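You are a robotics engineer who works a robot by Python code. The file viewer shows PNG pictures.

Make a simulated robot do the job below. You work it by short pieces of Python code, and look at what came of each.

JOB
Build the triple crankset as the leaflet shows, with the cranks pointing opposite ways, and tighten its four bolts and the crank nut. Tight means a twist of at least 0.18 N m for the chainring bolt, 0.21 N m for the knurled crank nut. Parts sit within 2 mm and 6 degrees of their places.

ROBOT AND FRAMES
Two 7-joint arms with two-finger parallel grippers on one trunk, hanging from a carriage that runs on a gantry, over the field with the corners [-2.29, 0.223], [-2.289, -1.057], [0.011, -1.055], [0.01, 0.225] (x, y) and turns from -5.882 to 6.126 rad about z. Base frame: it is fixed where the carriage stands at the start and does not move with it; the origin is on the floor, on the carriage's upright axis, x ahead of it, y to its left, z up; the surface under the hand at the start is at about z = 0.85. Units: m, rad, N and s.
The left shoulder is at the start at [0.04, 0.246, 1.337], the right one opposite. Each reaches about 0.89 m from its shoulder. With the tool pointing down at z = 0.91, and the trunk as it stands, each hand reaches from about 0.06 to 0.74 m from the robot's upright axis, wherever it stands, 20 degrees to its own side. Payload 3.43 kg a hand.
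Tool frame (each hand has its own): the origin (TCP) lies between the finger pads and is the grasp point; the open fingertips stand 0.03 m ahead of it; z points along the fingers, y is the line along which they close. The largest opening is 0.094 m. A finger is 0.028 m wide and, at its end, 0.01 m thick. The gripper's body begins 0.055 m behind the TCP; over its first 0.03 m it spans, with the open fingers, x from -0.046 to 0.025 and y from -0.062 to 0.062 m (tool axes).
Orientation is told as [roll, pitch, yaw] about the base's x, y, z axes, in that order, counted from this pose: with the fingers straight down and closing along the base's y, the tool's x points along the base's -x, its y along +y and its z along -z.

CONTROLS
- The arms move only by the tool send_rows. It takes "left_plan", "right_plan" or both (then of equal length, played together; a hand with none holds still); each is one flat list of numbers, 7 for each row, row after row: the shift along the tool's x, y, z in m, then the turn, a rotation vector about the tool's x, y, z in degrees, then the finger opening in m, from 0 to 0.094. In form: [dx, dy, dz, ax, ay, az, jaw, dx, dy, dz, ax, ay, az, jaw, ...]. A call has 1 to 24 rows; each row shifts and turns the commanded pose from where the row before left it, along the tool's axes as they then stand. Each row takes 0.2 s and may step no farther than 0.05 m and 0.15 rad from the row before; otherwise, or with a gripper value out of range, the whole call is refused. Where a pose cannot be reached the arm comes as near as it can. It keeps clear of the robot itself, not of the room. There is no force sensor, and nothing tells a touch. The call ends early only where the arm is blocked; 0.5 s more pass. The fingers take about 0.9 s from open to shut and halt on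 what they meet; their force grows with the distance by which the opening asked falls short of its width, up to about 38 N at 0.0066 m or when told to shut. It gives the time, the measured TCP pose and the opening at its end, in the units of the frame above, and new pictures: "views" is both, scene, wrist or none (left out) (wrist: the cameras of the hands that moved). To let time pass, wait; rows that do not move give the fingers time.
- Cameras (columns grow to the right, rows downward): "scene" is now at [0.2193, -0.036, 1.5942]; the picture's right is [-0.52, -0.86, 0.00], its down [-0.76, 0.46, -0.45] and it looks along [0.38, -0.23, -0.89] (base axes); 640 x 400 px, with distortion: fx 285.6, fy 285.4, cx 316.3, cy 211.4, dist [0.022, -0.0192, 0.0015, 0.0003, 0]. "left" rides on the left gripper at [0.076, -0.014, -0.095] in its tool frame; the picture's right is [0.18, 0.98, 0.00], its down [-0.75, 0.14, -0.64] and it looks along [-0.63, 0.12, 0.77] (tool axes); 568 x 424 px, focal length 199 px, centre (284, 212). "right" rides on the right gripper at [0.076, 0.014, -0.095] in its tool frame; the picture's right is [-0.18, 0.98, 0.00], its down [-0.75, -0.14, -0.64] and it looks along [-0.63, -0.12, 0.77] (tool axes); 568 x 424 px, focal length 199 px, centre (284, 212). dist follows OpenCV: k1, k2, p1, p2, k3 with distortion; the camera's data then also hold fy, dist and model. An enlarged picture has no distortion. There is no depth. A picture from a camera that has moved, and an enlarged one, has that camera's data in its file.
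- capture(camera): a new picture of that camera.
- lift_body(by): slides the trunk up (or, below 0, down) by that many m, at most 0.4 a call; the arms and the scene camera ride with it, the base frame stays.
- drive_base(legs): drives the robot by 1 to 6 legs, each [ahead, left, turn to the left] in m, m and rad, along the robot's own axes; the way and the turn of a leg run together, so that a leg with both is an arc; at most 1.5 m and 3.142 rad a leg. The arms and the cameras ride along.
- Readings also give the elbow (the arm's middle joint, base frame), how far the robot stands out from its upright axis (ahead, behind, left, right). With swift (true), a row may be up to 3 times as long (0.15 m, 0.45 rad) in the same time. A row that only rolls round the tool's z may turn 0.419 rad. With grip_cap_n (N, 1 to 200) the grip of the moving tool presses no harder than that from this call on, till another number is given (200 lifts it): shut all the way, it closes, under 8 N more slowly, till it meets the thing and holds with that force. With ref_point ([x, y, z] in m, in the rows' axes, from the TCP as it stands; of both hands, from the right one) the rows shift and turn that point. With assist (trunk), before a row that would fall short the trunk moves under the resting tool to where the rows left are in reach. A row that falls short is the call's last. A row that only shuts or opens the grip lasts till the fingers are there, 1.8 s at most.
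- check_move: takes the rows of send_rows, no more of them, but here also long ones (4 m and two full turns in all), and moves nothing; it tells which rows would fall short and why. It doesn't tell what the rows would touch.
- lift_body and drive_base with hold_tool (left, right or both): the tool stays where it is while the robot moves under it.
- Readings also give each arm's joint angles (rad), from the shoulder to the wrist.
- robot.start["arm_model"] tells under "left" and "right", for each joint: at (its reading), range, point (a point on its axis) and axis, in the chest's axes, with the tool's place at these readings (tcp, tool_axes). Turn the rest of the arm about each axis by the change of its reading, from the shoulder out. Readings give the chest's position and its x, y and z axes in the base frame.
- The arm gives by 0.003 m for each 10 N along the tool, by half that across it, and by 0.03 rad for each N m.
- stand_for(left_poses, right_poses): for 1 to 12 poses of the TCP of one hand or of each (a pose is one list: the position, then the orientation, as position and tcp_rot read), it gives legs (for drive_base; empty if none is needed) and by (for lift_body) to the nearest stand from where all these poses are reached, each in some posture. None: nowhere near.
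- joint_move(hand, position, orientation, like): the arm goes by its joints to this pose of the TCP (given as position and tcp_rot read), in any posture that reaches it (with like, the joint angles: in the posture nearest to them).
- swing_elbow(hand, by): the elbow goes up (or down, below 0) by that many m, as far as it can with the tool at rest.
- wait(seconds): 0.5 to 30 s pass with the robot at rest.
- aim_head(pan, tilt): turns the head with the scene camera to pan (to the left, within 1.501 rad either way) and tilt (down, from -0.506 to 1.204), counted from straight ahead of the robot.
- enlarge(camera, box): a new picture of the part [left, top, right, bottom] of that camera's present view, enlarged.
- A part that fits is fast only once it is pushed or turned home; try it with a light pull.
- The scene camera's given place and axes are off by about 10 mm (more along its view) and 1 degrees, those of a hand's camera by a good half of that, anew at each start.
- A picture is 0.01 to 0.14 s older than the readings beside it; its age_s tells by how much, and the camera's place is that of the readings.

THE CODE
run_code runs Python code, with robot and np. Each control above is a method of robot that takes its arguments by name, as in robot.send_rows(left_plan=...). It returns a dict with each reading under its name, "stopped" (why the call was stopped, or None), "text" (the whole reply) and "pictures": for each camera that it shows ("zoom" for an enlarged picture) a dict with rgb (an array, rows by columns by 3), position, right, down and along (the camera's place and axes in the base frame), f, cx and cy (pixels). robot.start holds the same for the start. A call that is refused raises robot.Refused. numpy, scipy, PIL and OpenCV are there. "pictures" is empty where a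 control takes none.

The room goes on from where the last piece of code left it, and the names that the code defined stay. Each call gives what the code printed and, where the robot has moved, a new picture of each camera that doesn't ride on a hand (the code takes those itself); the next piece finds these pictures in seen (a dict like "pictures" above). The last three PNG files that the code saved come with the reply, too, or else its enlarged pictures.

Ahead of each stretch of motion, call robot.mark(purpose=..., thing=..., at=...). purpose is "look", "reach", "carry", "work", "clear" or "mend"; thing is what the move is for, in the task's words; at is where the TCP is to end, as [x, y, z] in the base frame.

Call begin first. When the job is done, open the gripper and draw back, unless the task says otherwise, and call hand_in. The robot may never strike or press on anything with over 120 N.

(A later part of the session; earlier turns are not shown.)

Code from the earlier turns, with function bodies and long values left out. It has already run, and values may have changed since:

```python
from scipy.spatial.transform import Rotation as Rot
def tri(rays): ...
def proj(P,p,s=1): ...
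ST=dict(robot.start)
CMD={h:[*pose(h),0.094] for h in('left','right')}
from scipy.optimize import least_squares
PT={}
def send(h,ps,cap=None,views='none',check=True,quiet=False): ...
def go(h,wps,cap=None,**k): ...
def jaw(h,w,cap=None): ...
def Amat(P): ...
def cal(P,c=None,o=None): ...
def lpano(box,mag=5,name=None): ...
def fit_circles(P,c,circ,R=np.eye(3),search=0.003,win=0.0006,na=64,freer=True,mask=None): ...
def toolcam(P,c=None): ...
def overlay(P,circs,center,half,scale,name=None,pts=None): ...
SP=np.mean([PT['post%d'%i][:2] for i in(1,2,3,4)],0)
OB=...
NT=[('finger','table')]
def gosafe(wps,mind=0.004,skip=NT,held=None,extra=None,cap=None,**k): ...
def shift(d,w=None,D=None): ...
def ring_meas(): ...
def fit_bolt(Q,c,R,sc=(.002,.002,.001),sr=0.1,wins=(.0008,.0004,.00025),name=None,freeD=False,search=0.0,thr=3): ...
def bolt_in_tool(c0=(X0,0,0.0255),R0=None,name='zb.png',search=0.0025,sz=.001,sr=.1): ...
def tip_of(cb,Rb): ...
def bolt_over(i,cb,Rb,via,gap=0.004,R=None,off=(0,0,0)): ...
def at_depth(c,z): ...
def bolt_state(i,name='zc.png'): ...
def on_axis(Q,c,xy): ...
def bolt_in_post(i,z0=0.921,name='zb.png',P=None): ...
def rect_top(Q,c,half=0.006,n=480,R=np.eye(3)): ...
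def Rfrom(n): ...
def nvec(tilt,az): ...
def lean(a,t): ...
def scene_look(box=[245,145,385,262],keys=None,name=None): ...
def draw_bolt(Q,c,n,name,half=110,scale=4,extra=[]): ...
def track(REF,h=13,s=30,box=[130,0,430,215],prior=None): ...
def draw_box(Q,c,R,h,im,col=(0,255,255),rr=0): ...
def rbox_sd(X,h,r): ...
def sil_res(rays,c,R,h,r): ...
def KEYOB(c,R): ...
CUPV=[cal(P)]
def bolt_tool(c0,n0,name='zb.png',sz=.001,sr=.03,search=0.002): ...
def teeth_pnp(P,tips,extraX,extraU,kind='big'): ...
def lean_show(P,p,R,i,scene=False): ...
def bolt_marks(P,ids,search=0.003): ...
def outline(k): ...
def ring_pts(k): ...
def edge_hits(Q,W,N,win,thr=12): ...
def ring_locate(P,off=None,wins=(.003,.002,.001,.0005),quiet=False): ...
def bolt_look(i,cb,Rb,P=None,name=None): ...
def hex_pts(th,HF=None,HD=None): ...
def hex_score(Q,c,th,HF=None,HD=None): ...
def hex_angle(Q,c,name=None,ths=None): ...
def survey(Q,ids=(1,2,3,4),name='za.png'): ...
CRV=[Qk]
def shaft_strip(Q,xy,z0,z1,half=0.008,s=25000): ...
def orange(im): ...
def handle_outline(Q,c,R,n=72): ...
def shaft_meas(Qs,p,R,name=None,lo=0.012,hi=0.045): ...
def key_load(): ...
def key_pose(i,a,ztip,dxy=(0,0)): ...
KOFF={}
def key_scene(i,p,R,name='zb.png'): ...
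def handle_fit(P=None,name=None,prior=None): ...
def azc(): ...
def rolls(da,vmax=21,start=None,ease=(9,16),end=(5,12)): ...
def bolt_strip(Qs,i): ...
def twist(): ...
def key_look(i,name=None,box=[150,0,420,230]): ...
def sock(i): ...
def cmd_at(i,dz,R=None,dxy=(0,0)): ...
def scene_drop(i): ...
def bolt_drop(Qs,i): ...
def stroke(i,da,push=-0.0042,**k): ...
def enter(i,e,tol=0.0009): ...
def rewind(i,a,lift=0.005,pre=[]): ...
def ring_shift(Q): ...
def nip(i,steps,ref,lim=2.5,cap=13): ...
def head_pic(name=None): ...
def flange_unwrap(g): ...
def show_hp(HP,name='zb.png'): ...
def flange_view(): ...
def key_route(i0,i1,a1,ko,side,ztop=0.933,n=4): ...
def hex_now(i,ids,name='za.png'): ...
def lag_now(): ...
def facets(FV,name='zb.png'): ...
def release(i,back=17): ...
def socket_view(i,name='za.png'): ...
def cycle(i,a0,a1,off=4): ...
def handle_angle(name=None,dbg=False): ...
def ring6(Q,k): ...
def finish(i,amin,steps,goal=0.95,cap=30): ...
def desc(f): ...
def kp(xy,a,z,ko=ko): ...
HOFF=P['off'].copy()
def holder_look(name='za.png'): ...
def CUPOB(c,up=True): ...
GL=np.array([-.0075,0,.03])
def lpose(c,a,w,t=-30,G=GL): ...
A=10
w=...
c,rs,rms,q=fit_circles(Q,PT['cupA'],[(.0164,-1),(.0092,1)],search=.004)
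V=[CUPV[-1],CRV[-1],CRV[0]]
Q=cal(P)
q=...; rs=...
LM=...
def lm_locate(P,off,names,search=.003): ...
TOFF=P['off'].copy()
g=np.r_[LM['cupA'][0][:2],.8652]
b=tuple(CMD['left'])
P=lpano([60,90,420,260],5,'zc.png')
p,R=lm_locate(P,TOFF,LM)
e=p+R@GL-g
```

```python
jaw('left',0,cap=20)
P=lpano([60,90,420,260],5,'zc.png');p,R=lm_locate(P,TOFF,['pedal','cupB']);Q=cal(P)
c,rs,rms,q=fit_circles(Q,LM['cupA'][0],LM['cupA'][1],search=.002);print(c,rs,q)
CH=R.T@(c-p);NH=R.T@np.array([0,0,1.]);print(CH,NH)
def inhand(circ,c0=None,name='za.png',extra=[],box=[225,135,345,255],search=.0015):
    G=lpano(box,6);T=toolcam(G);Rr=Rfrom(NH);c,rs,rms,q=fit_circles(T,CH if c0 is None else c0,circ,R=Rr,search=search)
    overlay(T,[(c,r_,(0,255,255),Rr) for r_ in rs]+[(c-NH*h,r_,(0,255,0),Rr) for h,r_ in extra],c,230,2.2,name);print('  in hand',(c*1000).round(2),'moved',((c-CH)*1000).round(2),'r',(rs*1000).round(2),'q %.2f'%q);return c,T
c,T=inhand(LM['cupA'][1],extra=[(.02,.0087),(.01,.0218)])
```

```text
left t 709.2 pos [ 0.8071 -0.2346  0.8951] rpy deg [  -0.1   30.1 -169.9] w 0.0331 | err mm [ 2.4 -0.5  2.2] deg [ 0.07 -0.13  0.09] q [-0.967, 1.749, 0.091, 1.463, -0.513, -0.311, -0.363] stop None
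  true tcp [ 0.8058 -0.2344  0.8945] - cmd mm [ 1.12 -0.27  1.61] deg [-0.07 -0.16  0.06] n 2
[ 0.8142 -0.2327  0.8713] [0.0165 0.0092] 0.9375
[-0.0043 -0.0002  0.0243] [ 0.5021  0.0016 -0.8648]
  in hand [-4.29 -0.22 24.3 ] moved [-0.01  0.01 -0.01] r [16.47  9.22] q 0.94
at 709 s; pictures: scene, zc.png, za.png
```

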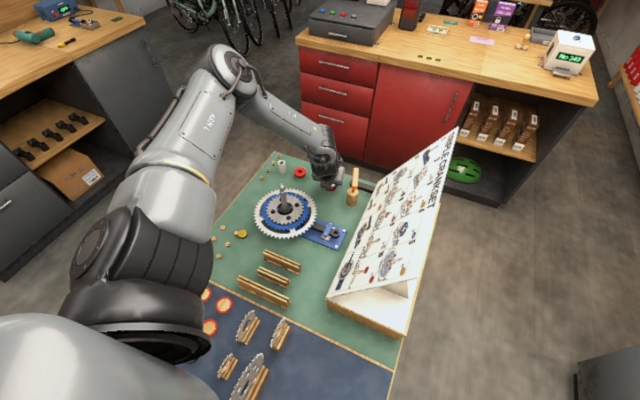

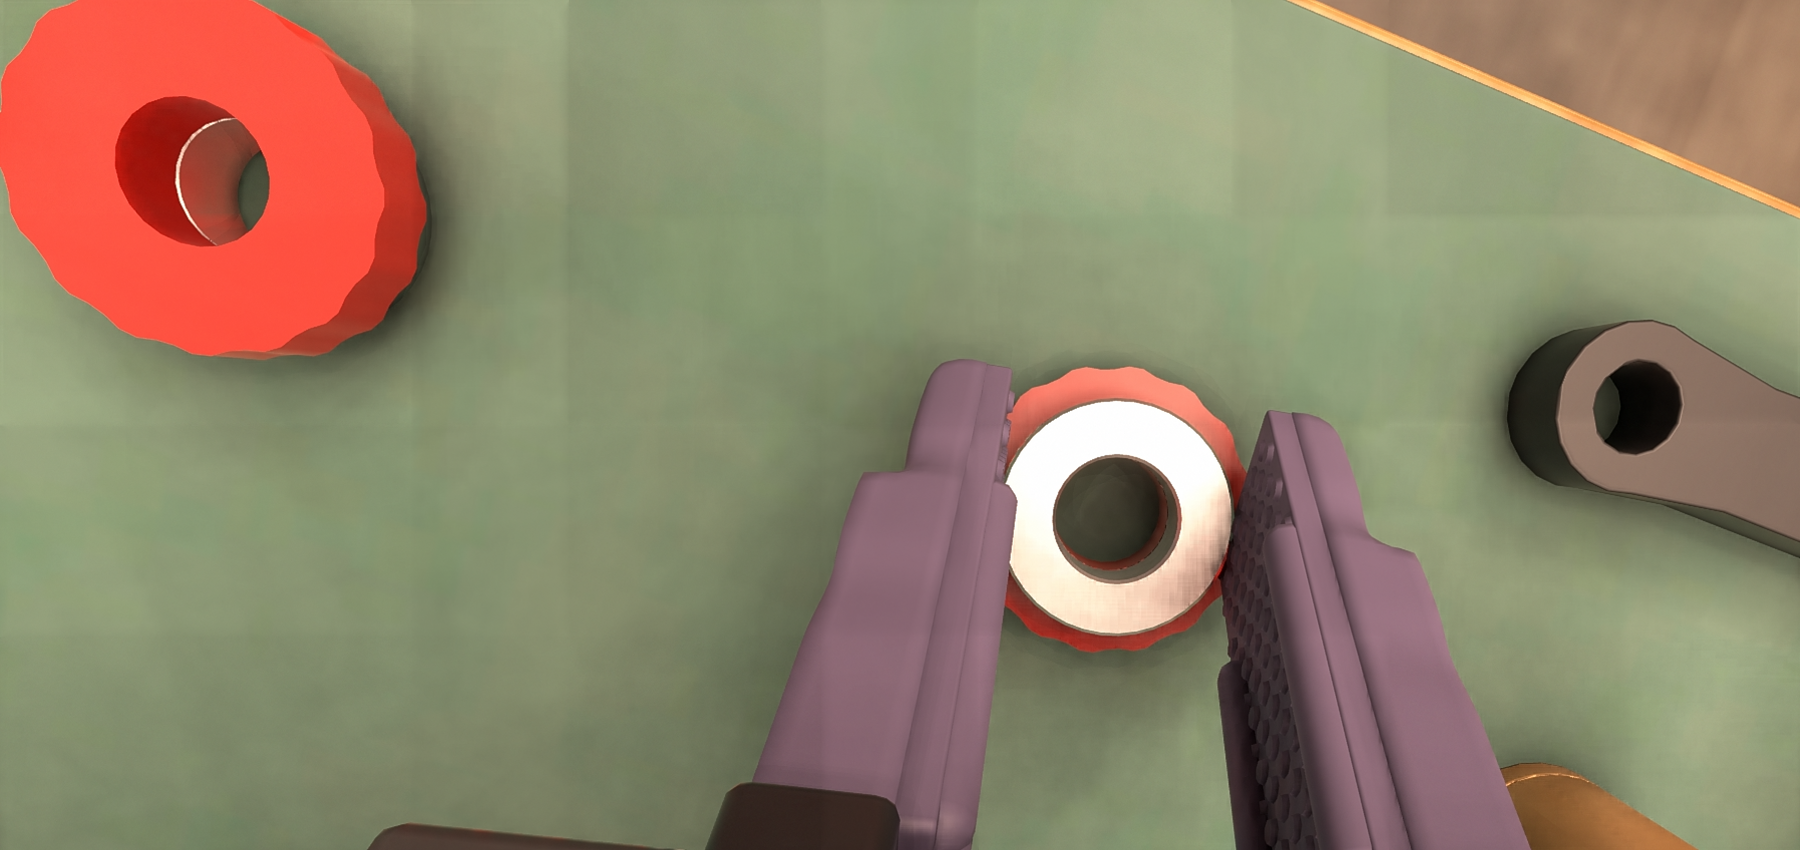

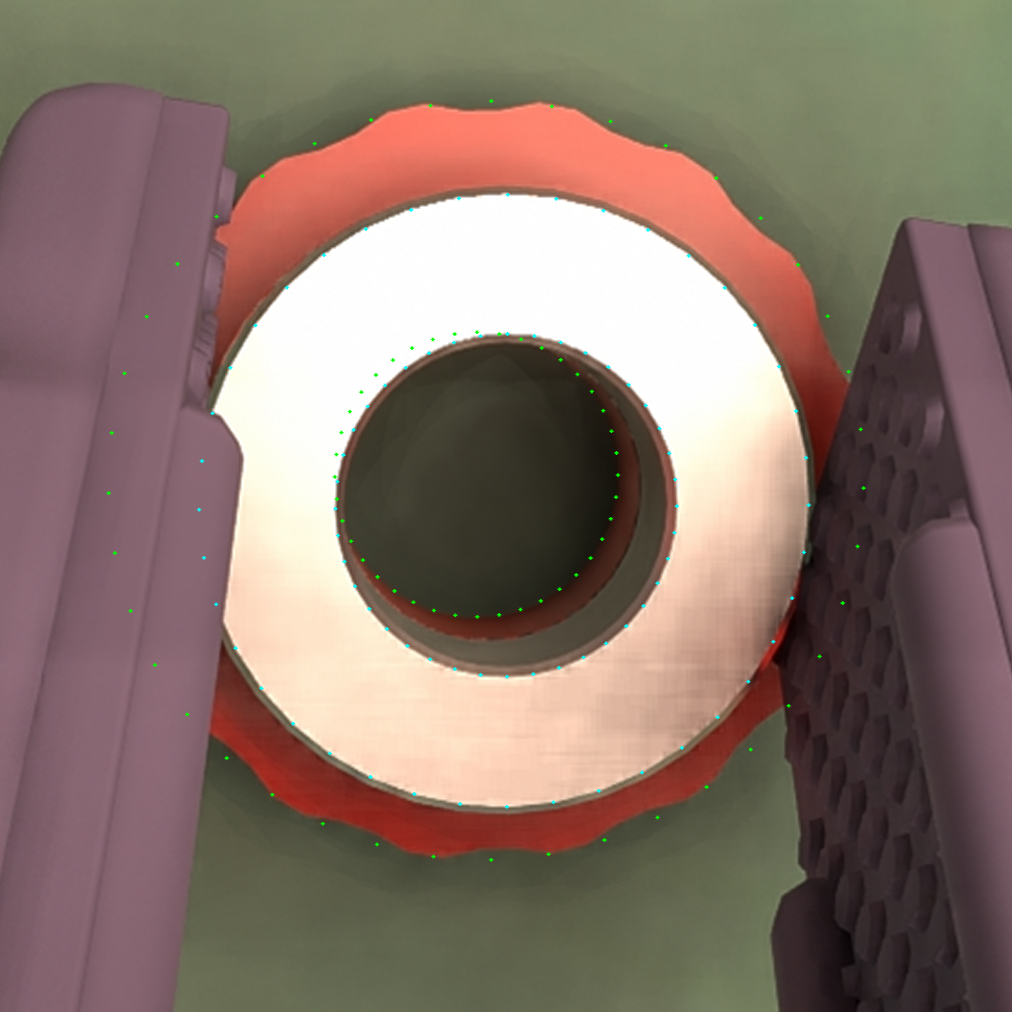

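```python
def ring_load(L):
    Rr=Rfrom(NH);th=np.linspace(0,2*np.pi,24,endpoint=False);U=np.cos(th)[:,None]*Rr[:,0]+np.sin(th)[:,None]*Rr[:,1]
    return np.vstack([CH-NH*h+r_*U for h,r_ in L])
def part_pose(top,R,ko=np.zeros(3)): return (np.array(top,float)+ko-R@CH,R,0)
OB.pop('cupA');b=tuple(CMD['left']);top=b[0]+b[1]@CH;Rc=b[1];ko=np.array([-.001,0,-.0015])
w=[part_pose(top+[0,0,.04],Rc),part_pose([.76,-.212,1.03],Rc),part_pose([.675,-.18,1.068],Rc),part_pose(np.r_[SP,1.062],Rc,ko),part_pose(np.r_[SP,1.0465],Rc,ko)]
robot.mark(purpose='carry',thing='bearing cup',at=[float(v) for v in part_pose(np.r_[SP,.931],Rc)[0]])
LOAD=ring_load([(.02,.022),(.02,.015),(.02,.009),(.01,.022)])
gosafe(w,held=.033,extra=LOAD,skip=NT+[('load','table')],blend=.02,vend=.004)
def part_look(L,zref,name='zc.png',off=None,box=[130,70,450,300]):
    global SOF
    P=lpano(box,5,name);p,R=ring_locate(P,off=SOF if off is None else off,wins=(.003,.002,.001,.0005),quiet=True);SOF=P['off'].copy();top=p+R@CH;n=R@NH;bot=top-n*L
    print('  bottom - axis mm',((bot[:2]-SP)*1000).round(2),'above ref %.2f'%((bot[2]-zref)*1000),'tilt deg',np.degrees(n[:2]).round(2),'true-cmd',((p-CMD['left'][0])*1000).round(1),'t',ST['time']);return cal(P),bot,n,p,R
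SOF=KOFF[4].copy();Q,bot,n,p,R=part_look(.02,1.0212)
c,T=inhand(LM['cupA'][1],extra=[(.02,.0087),(.01,.0218)])
overlay(Q,[(np.r_[SP,1.0212],.0035,(0,255,255)),(np.r_[SP,1.0095],.008,(255,0,255))],np.r_[SP,1.0212],110,4,'zb.png')
```

```text
clearance mm: load/thread 5.3@23, load/spindle 15.0@23, finger/thread 19.4@23, body/key 23.3@0
left t 711.9 pos [ 0.6144 -0.1604  1.0696] rpy deg [   0.2   30.1 -170.1] w 0.0331 | err mm [0.  1.4 1.4] deg [-0.18 -0.11 -0.23] q [0.213, 2.414, -1.232, 2.379, -0.316, -0.4, -0.225] stop None
  bottom - axis mm [-1.52  0.12] above ref 4.48 tilt deg [0.03 0.06] true-cmd [-0.6  0.2  0.7] t 711.9
  in hand [-4.27 -0.23 24.32] moved [ 0.01 -0.    0.01] r [16.46  9.23] q 0.92
at 712 s; pictures: scene, zc.png, za.png, zb.png
```

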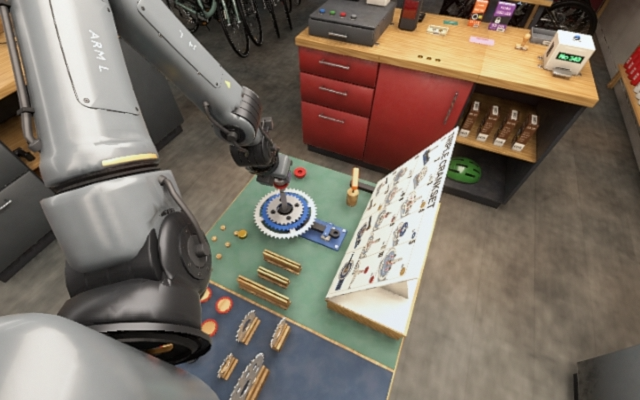

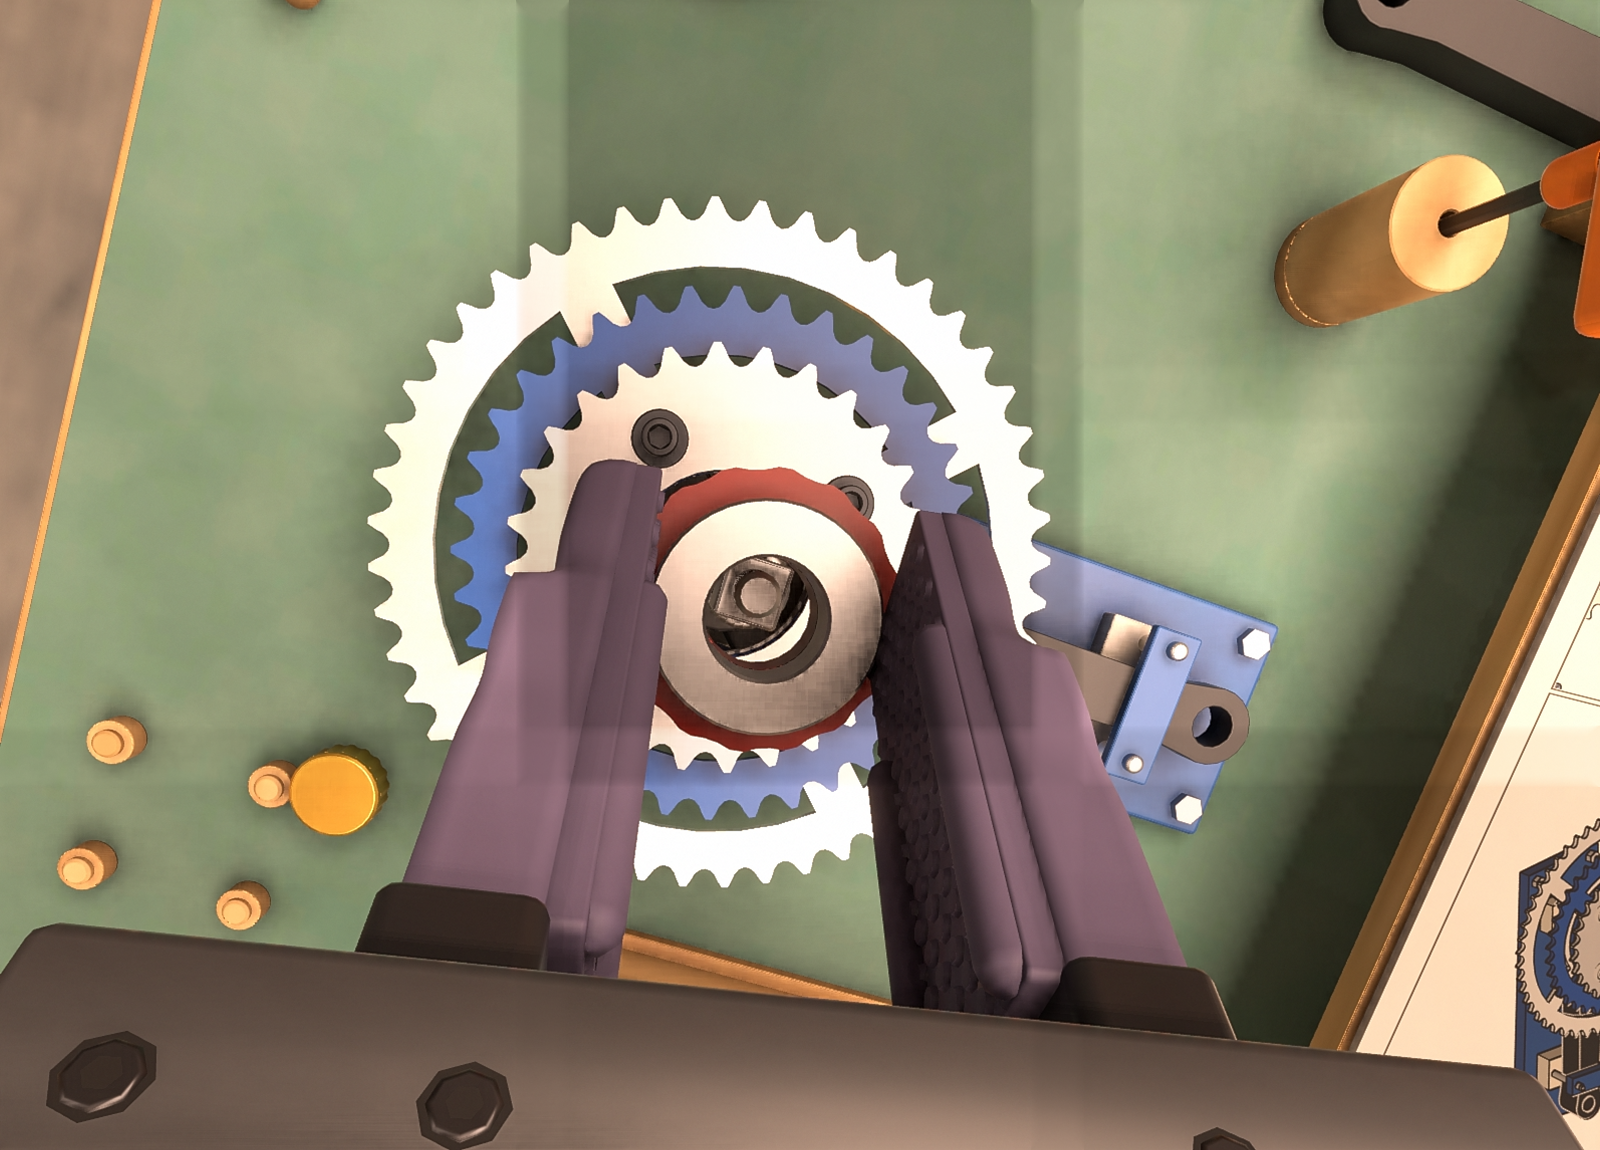

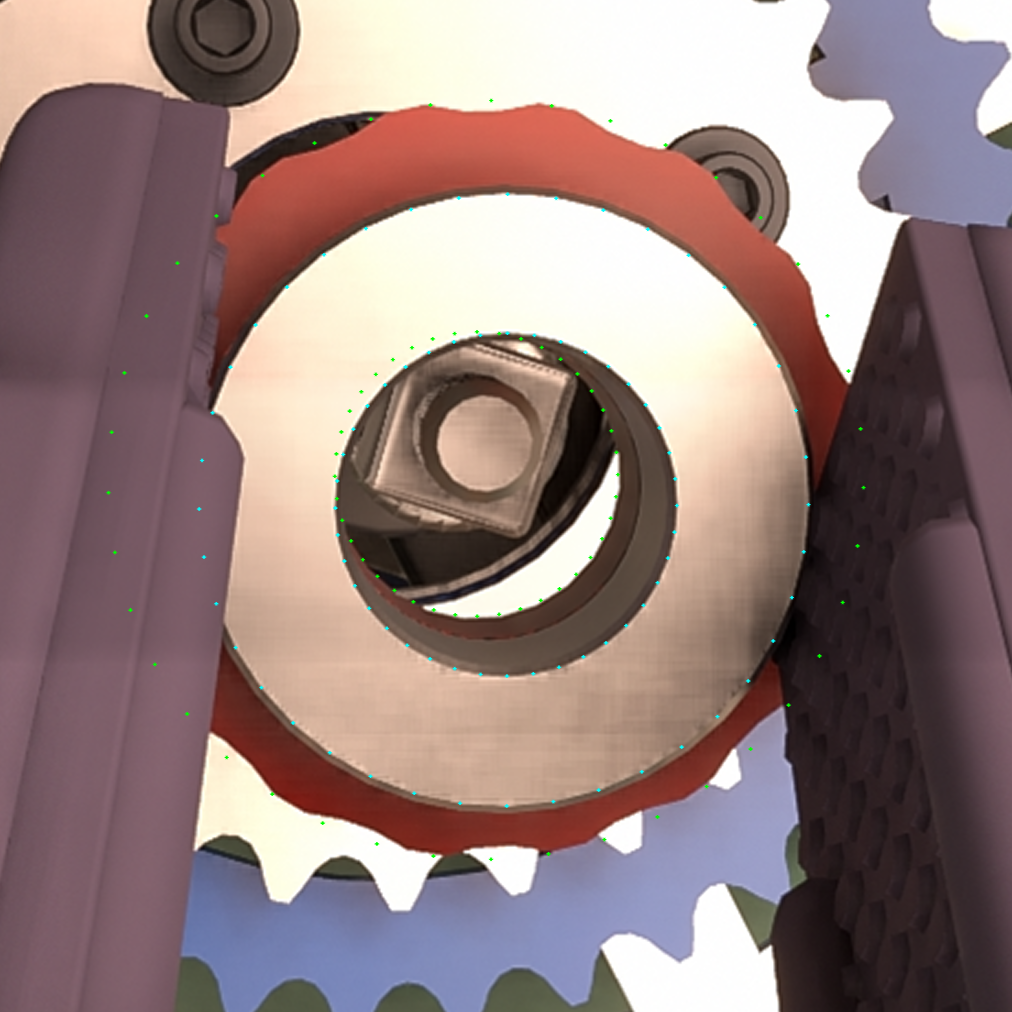

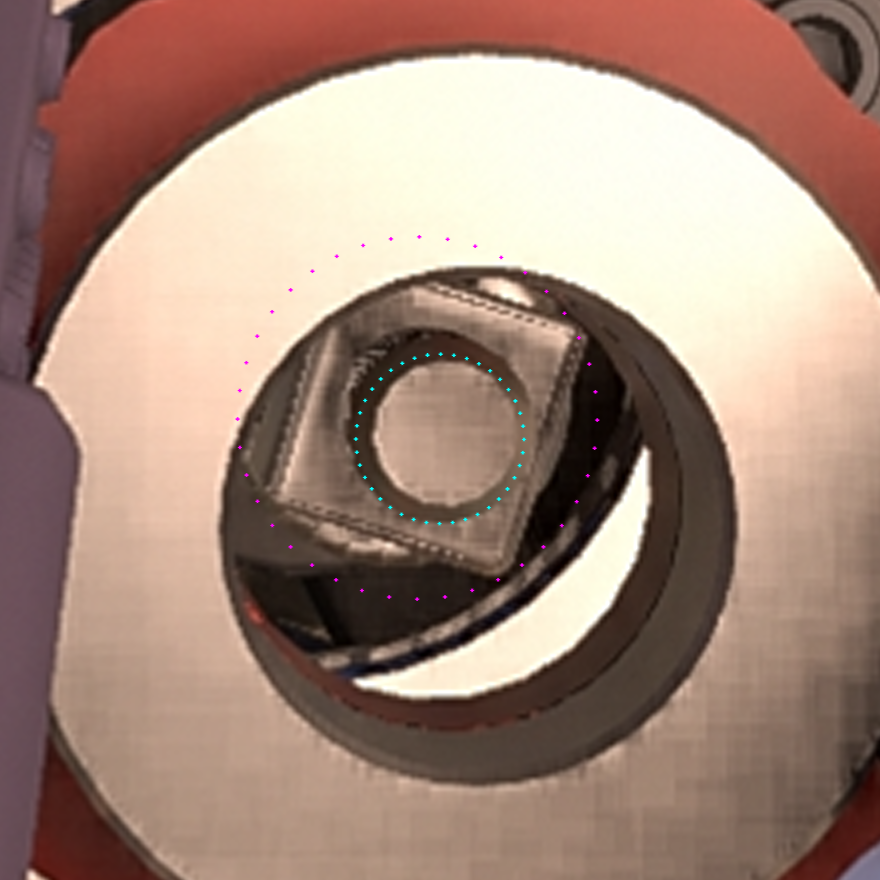

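```python
def part_look(L,zref,name='zc.png',box=[130,70,450,300],zoomname='zb.png',tip=True):
    global SOF
    P=lpano(box,5,name);p,R=ring_locate(P,off=SOF,wins=(.003,.002,.001,.0005),quiet=True);SOF=P['off'].copy();Q=cal(P);top=p+R@CH;n=R@NH;bot=top-n*L;ax=np.array(SP[:2])
    if tip:
        c,rs,rms,q=fit_circles(Q,np.r_[SP,1.0212],[(.00305,0)],search=.001,win=.0004);print('  spindle top off',((c[:2]-SP)*1000).round(2),'r %.2f q %.2f'%(rs[0]*1000,q))
        if q>.5: ax=SP+(c[:2]-SP)*np.clip((bot[2]-.9)/.1212,0,1)
        overlay(Q,[(c,rs[0],(0,255,255)),(bot,.0087,(0,255,0))],np.r_[SP,1.0212],110,4,zoomname)
    e=np.r_[bot[:2]-ax,bot[2]-zref]
    print('  bottom - axis mm',(e*1000).round(2),'tilt deg',np.degrees(n[:2]).round(2),'true-cmd',((p-CMD['left'][0])*1000).round(1),'t',ST['time']);return e,n,p,R,Q
e,n,p,R,Q=part_look(.02,1.0095)
go('left',[shift([-e[0],-e[1],-.008]),shift([-e[0],-e[1],-e[2]+.002])],v=.008,vend=.002,blend=.003)
e,n,p,R,Q=part_look(.02,1.0095)
```

```text
spindle top off [ 0.27 -0.21] r 2.98 q 1.00
  bottom - axis mm [-1.81  0.27 16.19] tilt deg [0.03 0.03] true-cmd [-0.6  0.1  0.7] t 711.9
left t 713.0 pos [ 0.6202 -0.1619  1.0554] rpy deg [   0.2   30.1 -170.1] w 0.0331 | err mm [4.  0.2 1.4] deg [-0.18 -0.11 -0.23] q [0.201, 2.363, -1.237, 2.351, -0.309, -0.428, -0.234] stop None
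  spindle top off [ 0.23 -0.19] r 3.00 q 1.00
  bottom - axis mm [2.51 0.31 2.14] tilt deg [-0.01  0.04] true-cmd [1.8 0.5 0.8] t 713.0
at 713 s; pictures: scene, zc.png, zb.png
```

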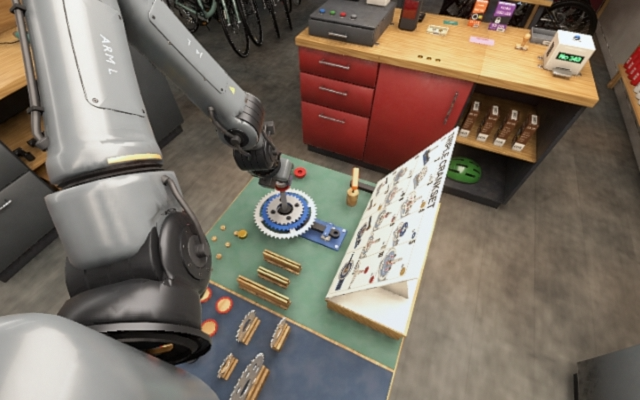

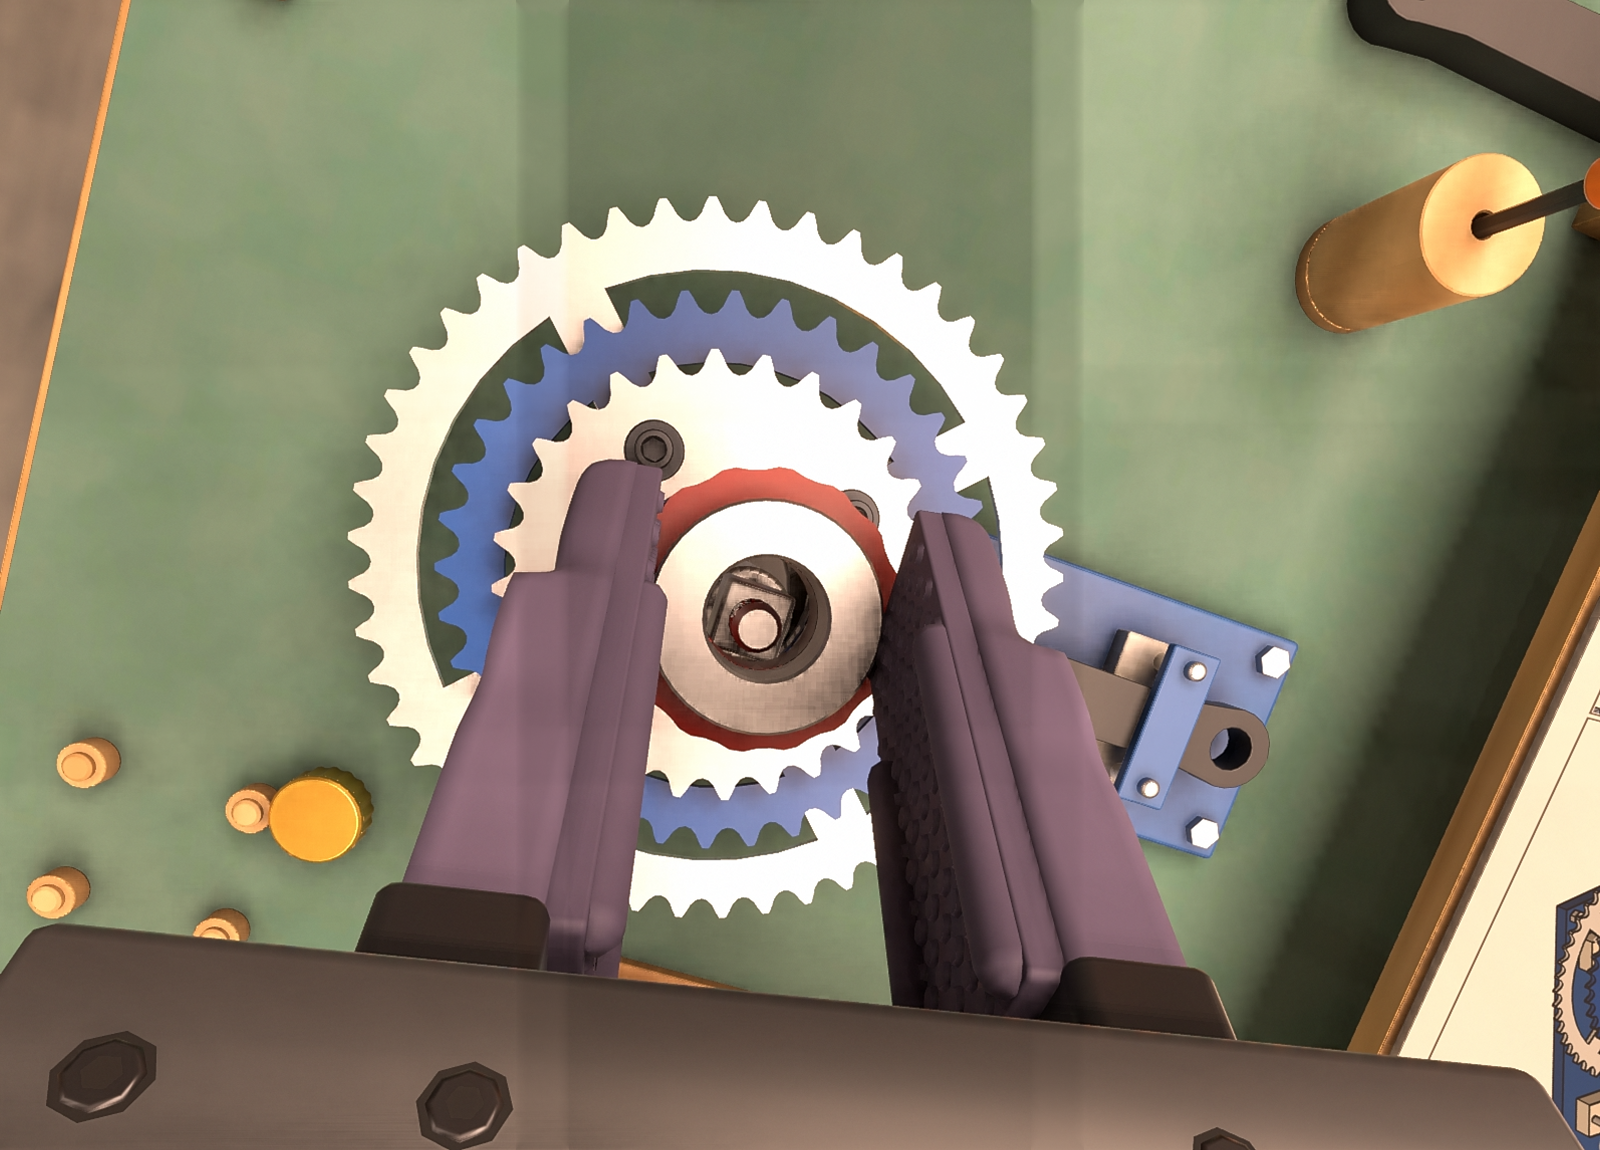

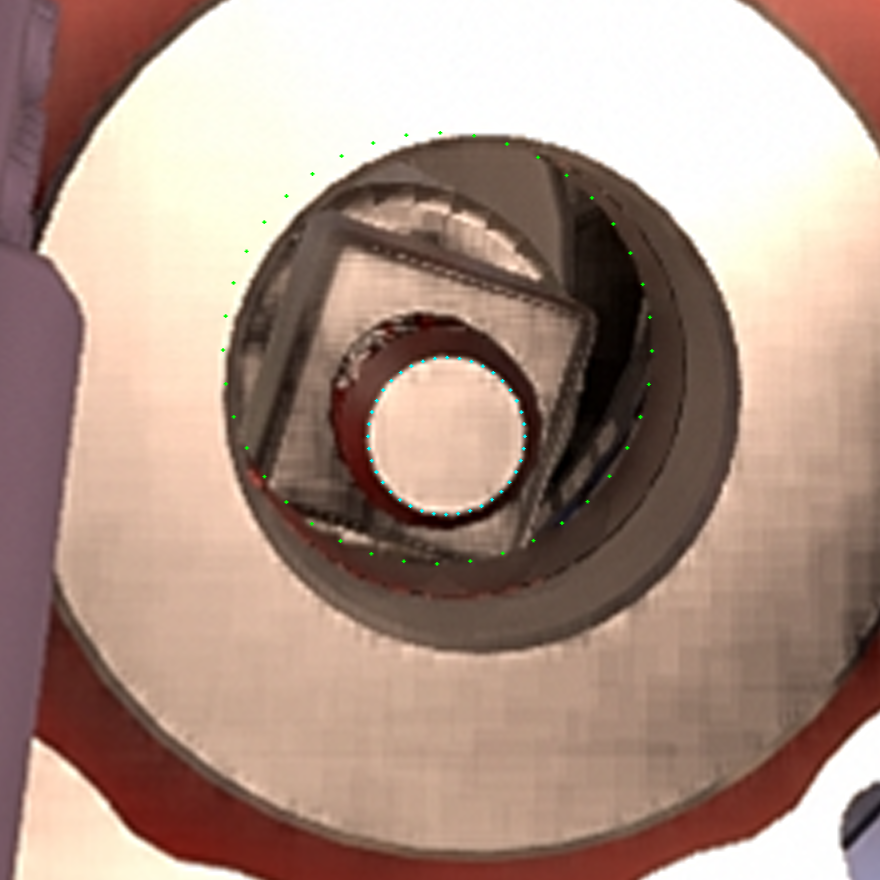

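```python
send('left',[shift([-.0012,-.0002,-.0003]),shift([-.0018,-.0003,-.0008])],quiet=True,check=False)
e,n,p,R,Q=part_look(.02,1.0095)
```

```text
spindle top off [ 0.23 -0.22] r 3.00 q 1.00
  bottom - axis mm [ 0.23 -0.06  1.8 ] tilt deg [-0.06  0.04] true-cmd [1.3 0.4 1.3] t 713.8
at 714 s; pictures: scene, zc.png, zb.png
```

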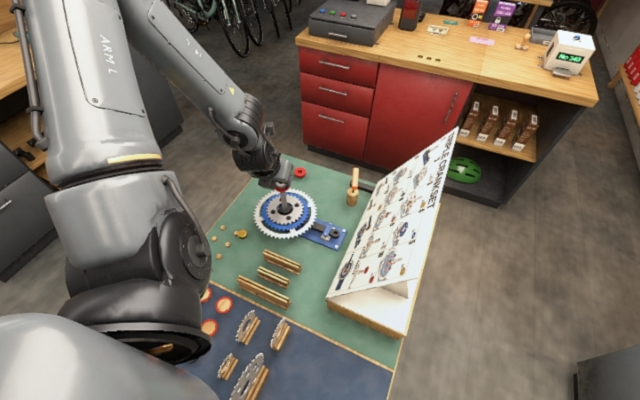

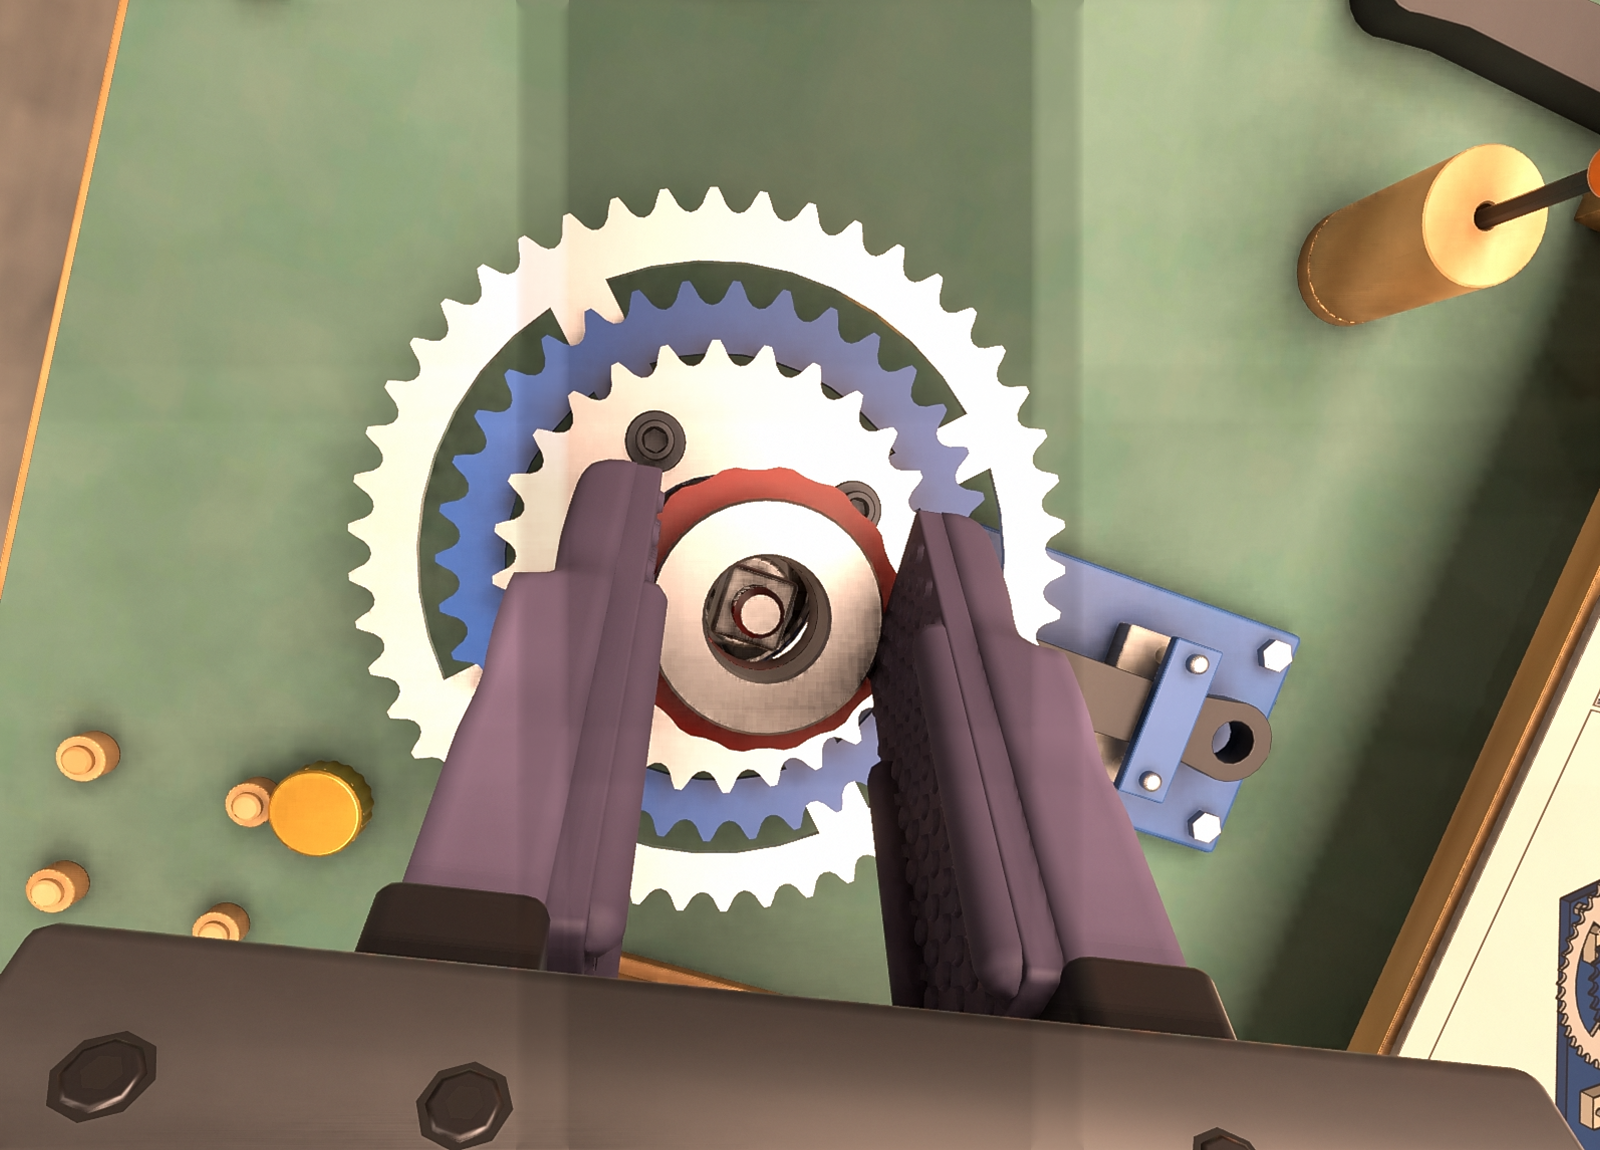

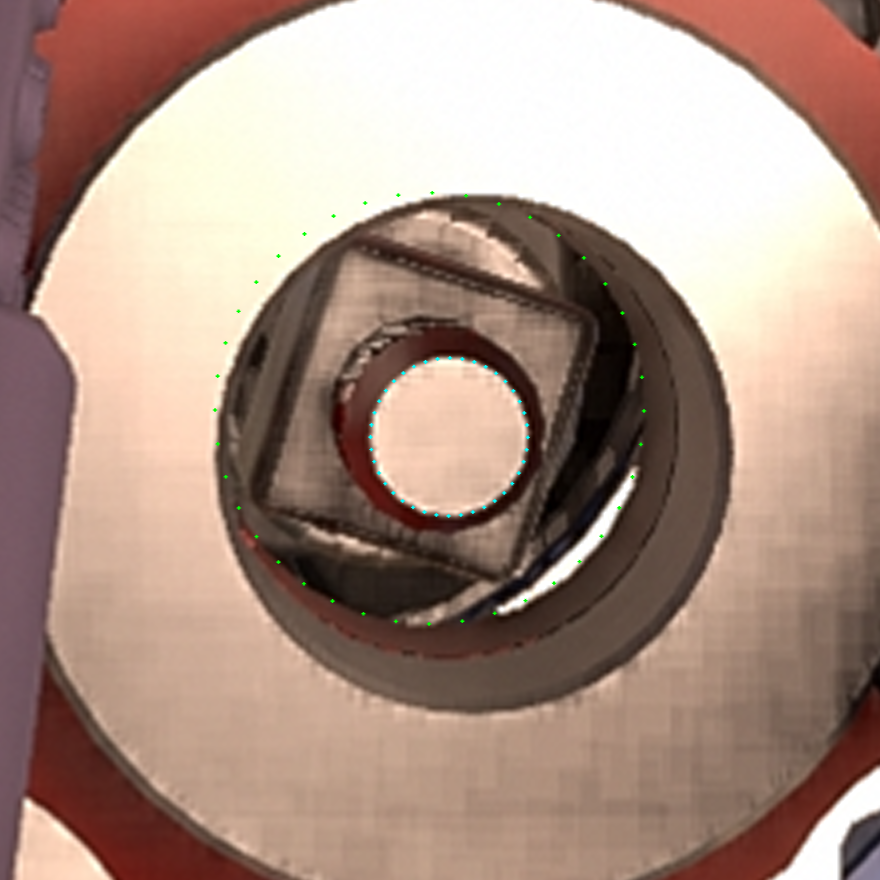

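```python
send('left',[shift([-.0002,0,-z]) for z in(.002,.0045,.007)],quiet=True,check=False)
e,n,p,R,Q=part_look(.02,1.0095)
assert e[2]<-.004
send('left',[shift([-e[0]*.5,-e[1]*.5,-z]) for z in(.004,.008,.011,.014)],quiet=True,check=False)
e,n,p,R,Q=part_look(.02,.9955)
c,T=inhand(LM['cupA'][1],extra=[(.01,.0218)])
```

```text
spindle top off [ 0.26 -0.21] r 2.99 q 1.00
  bottom - axis mm [-0.16 -0.57 -5.37] tilt deg [0.02 0.08] true-cmd [ 1.2 -0.1  1.1] t 714.7
  spindle top off [ 0.23 -0.19] r 2.99 q 1.00
  bottom - axis mm [ 0.43  0.18 -5.14] tilt deg [0.05 0.06] true-cmd [1.7 0.4 1.3] t 715.7
  in hand [-4.27 -0.22 24.31] moved [0.01 0.   0.01] r [16.47  9.23] q 0.89
at 716 s; pictures: scene, zc.png, zb.png, za.png
```

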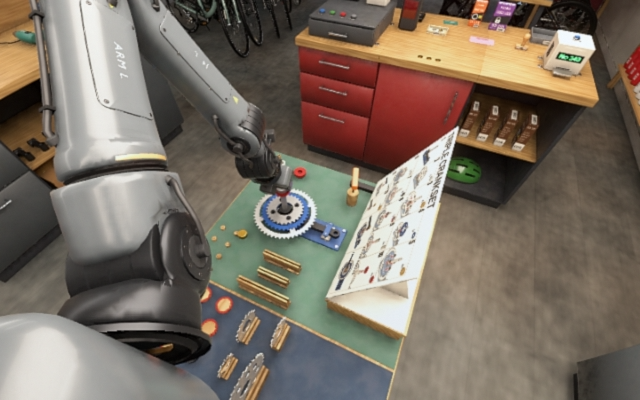

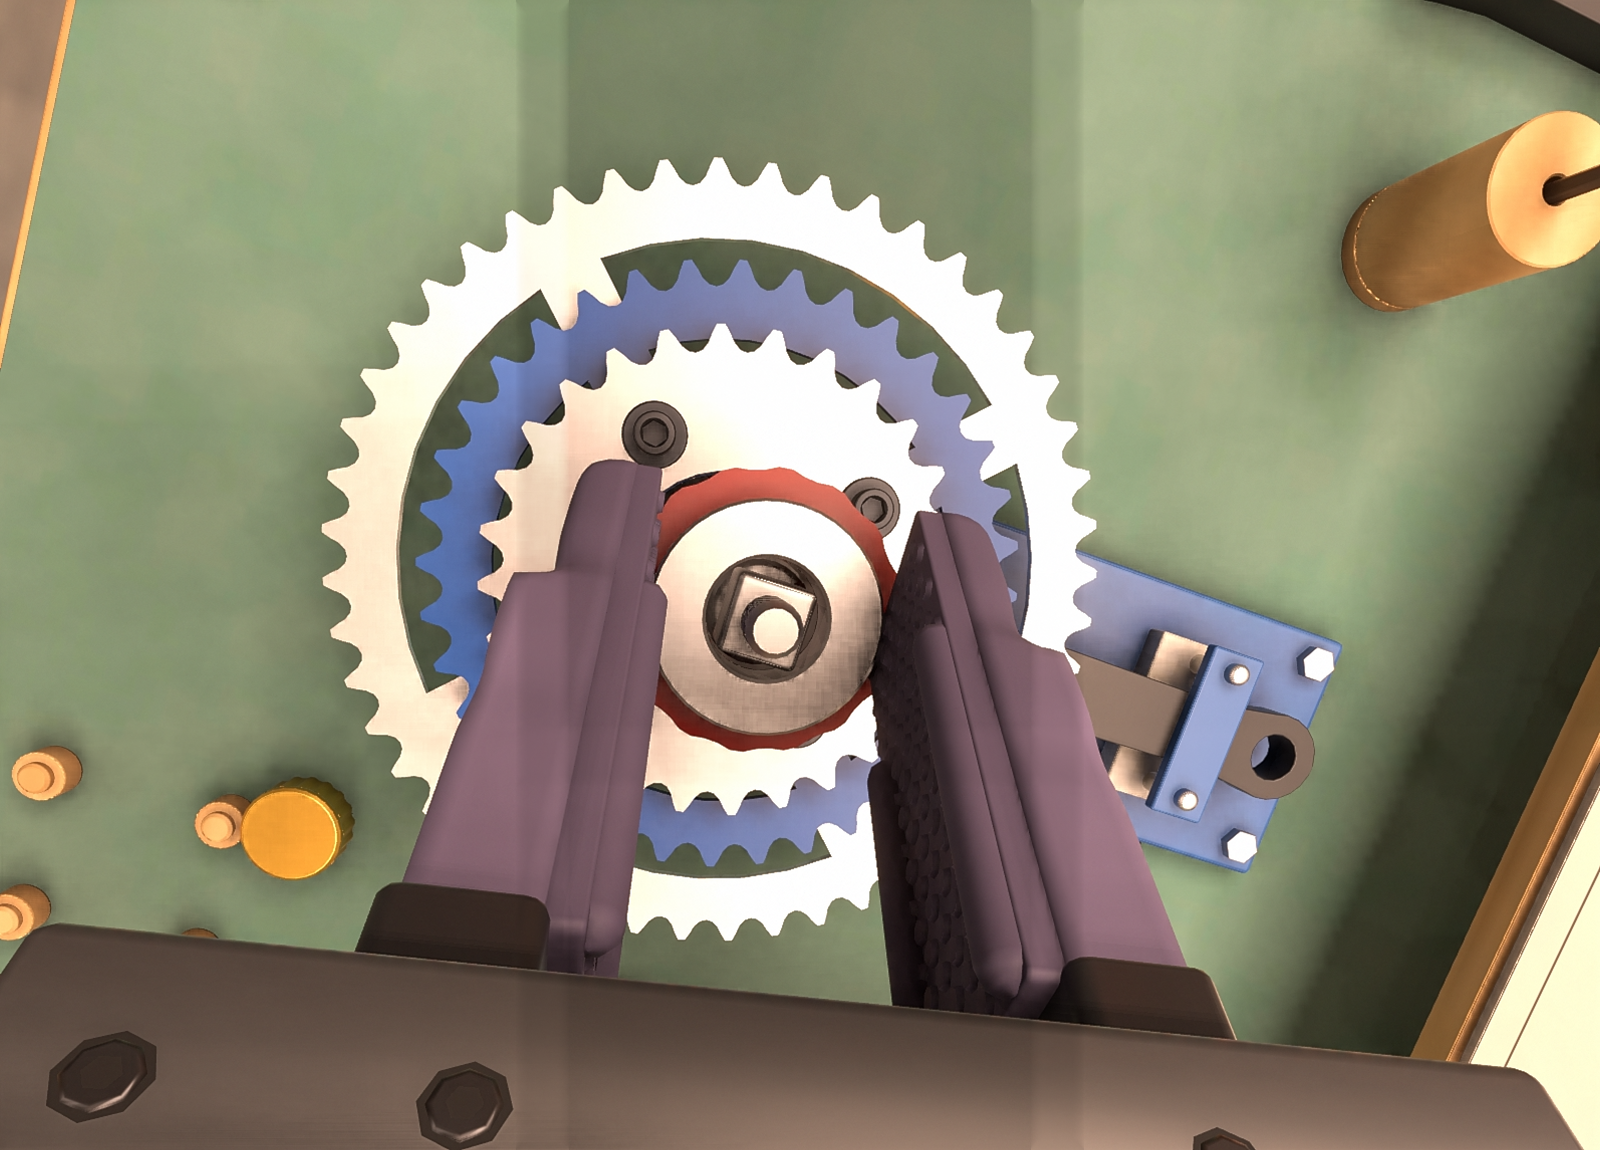

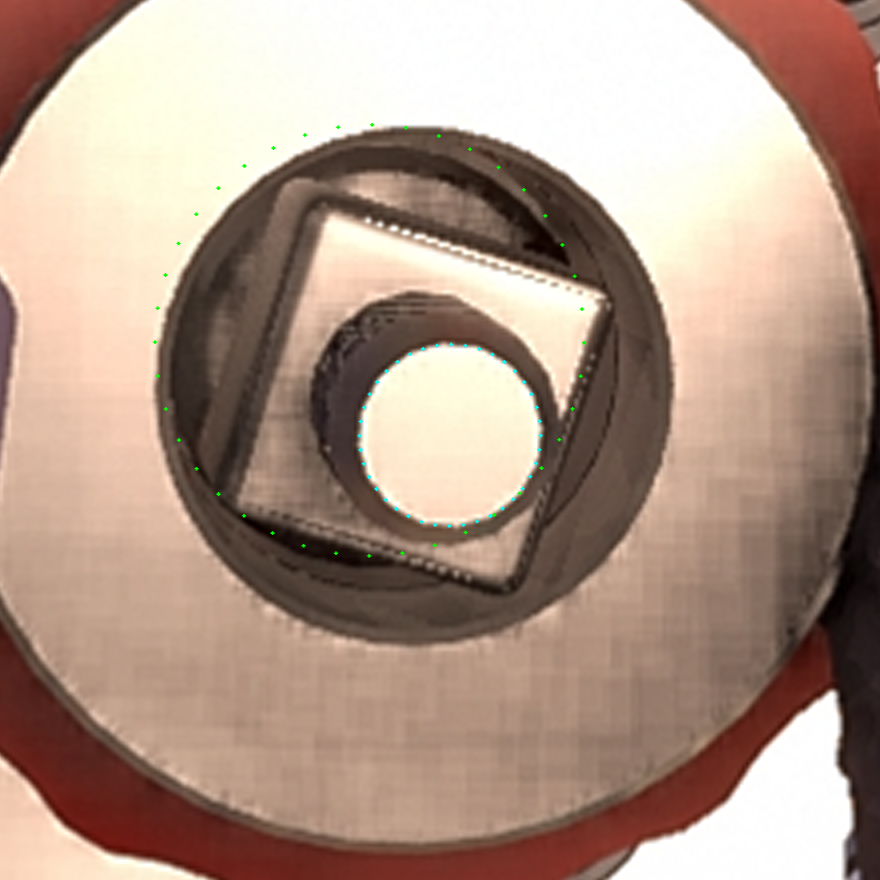

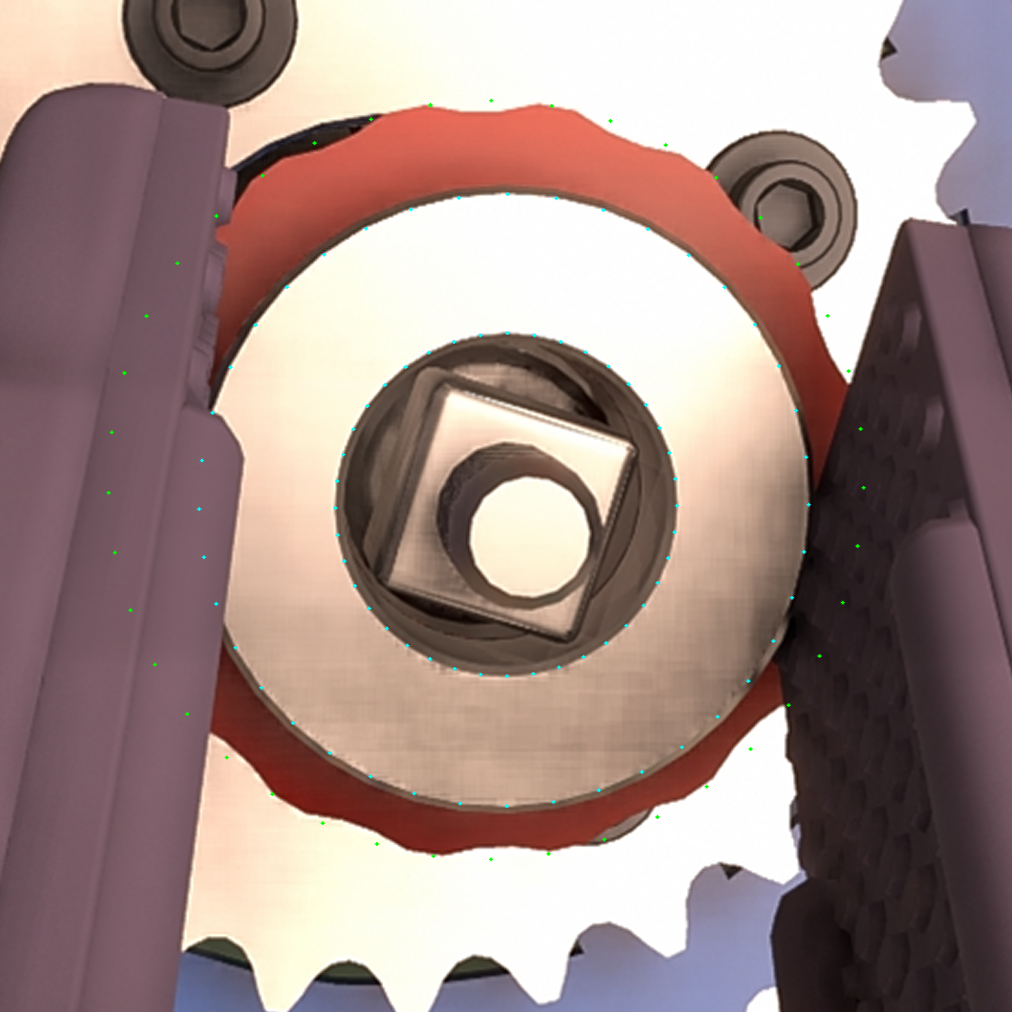

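```python
go('left',[shift([-.0003,-.0001,-.076])],v=.011,vend=.003)
e,n,p,R,Q=part_look(.02,.911,tip=False)
c,T=inhand([(.01647,-1)],extra=[(.01,.0218)])
```

```text
left t 718.0 pos [ 0.6172 -0.1613  0.9584] rpy deg [   0.2   30.1 -170.1] w 0.0331 | err mm [3.2 0.9 2.2] deg [-0.12 -0.16 -0.14] q [0.145, 2.058, -1.314, 2.21, -0.208, -0.614, -0.323] stop None
  bottom - axis mm [ 0.25 -0.11  3.73] tilt deg [-0.02  0.09] true-cmd [1.6 0.4 1.7] t 718.0
  in hand [-4.31 -0.23 24.29] moved [-0.03 -0.   -0.02] r [16.51] q 0.44
at 718 s; pictures: scene, zc.png, za.png
```

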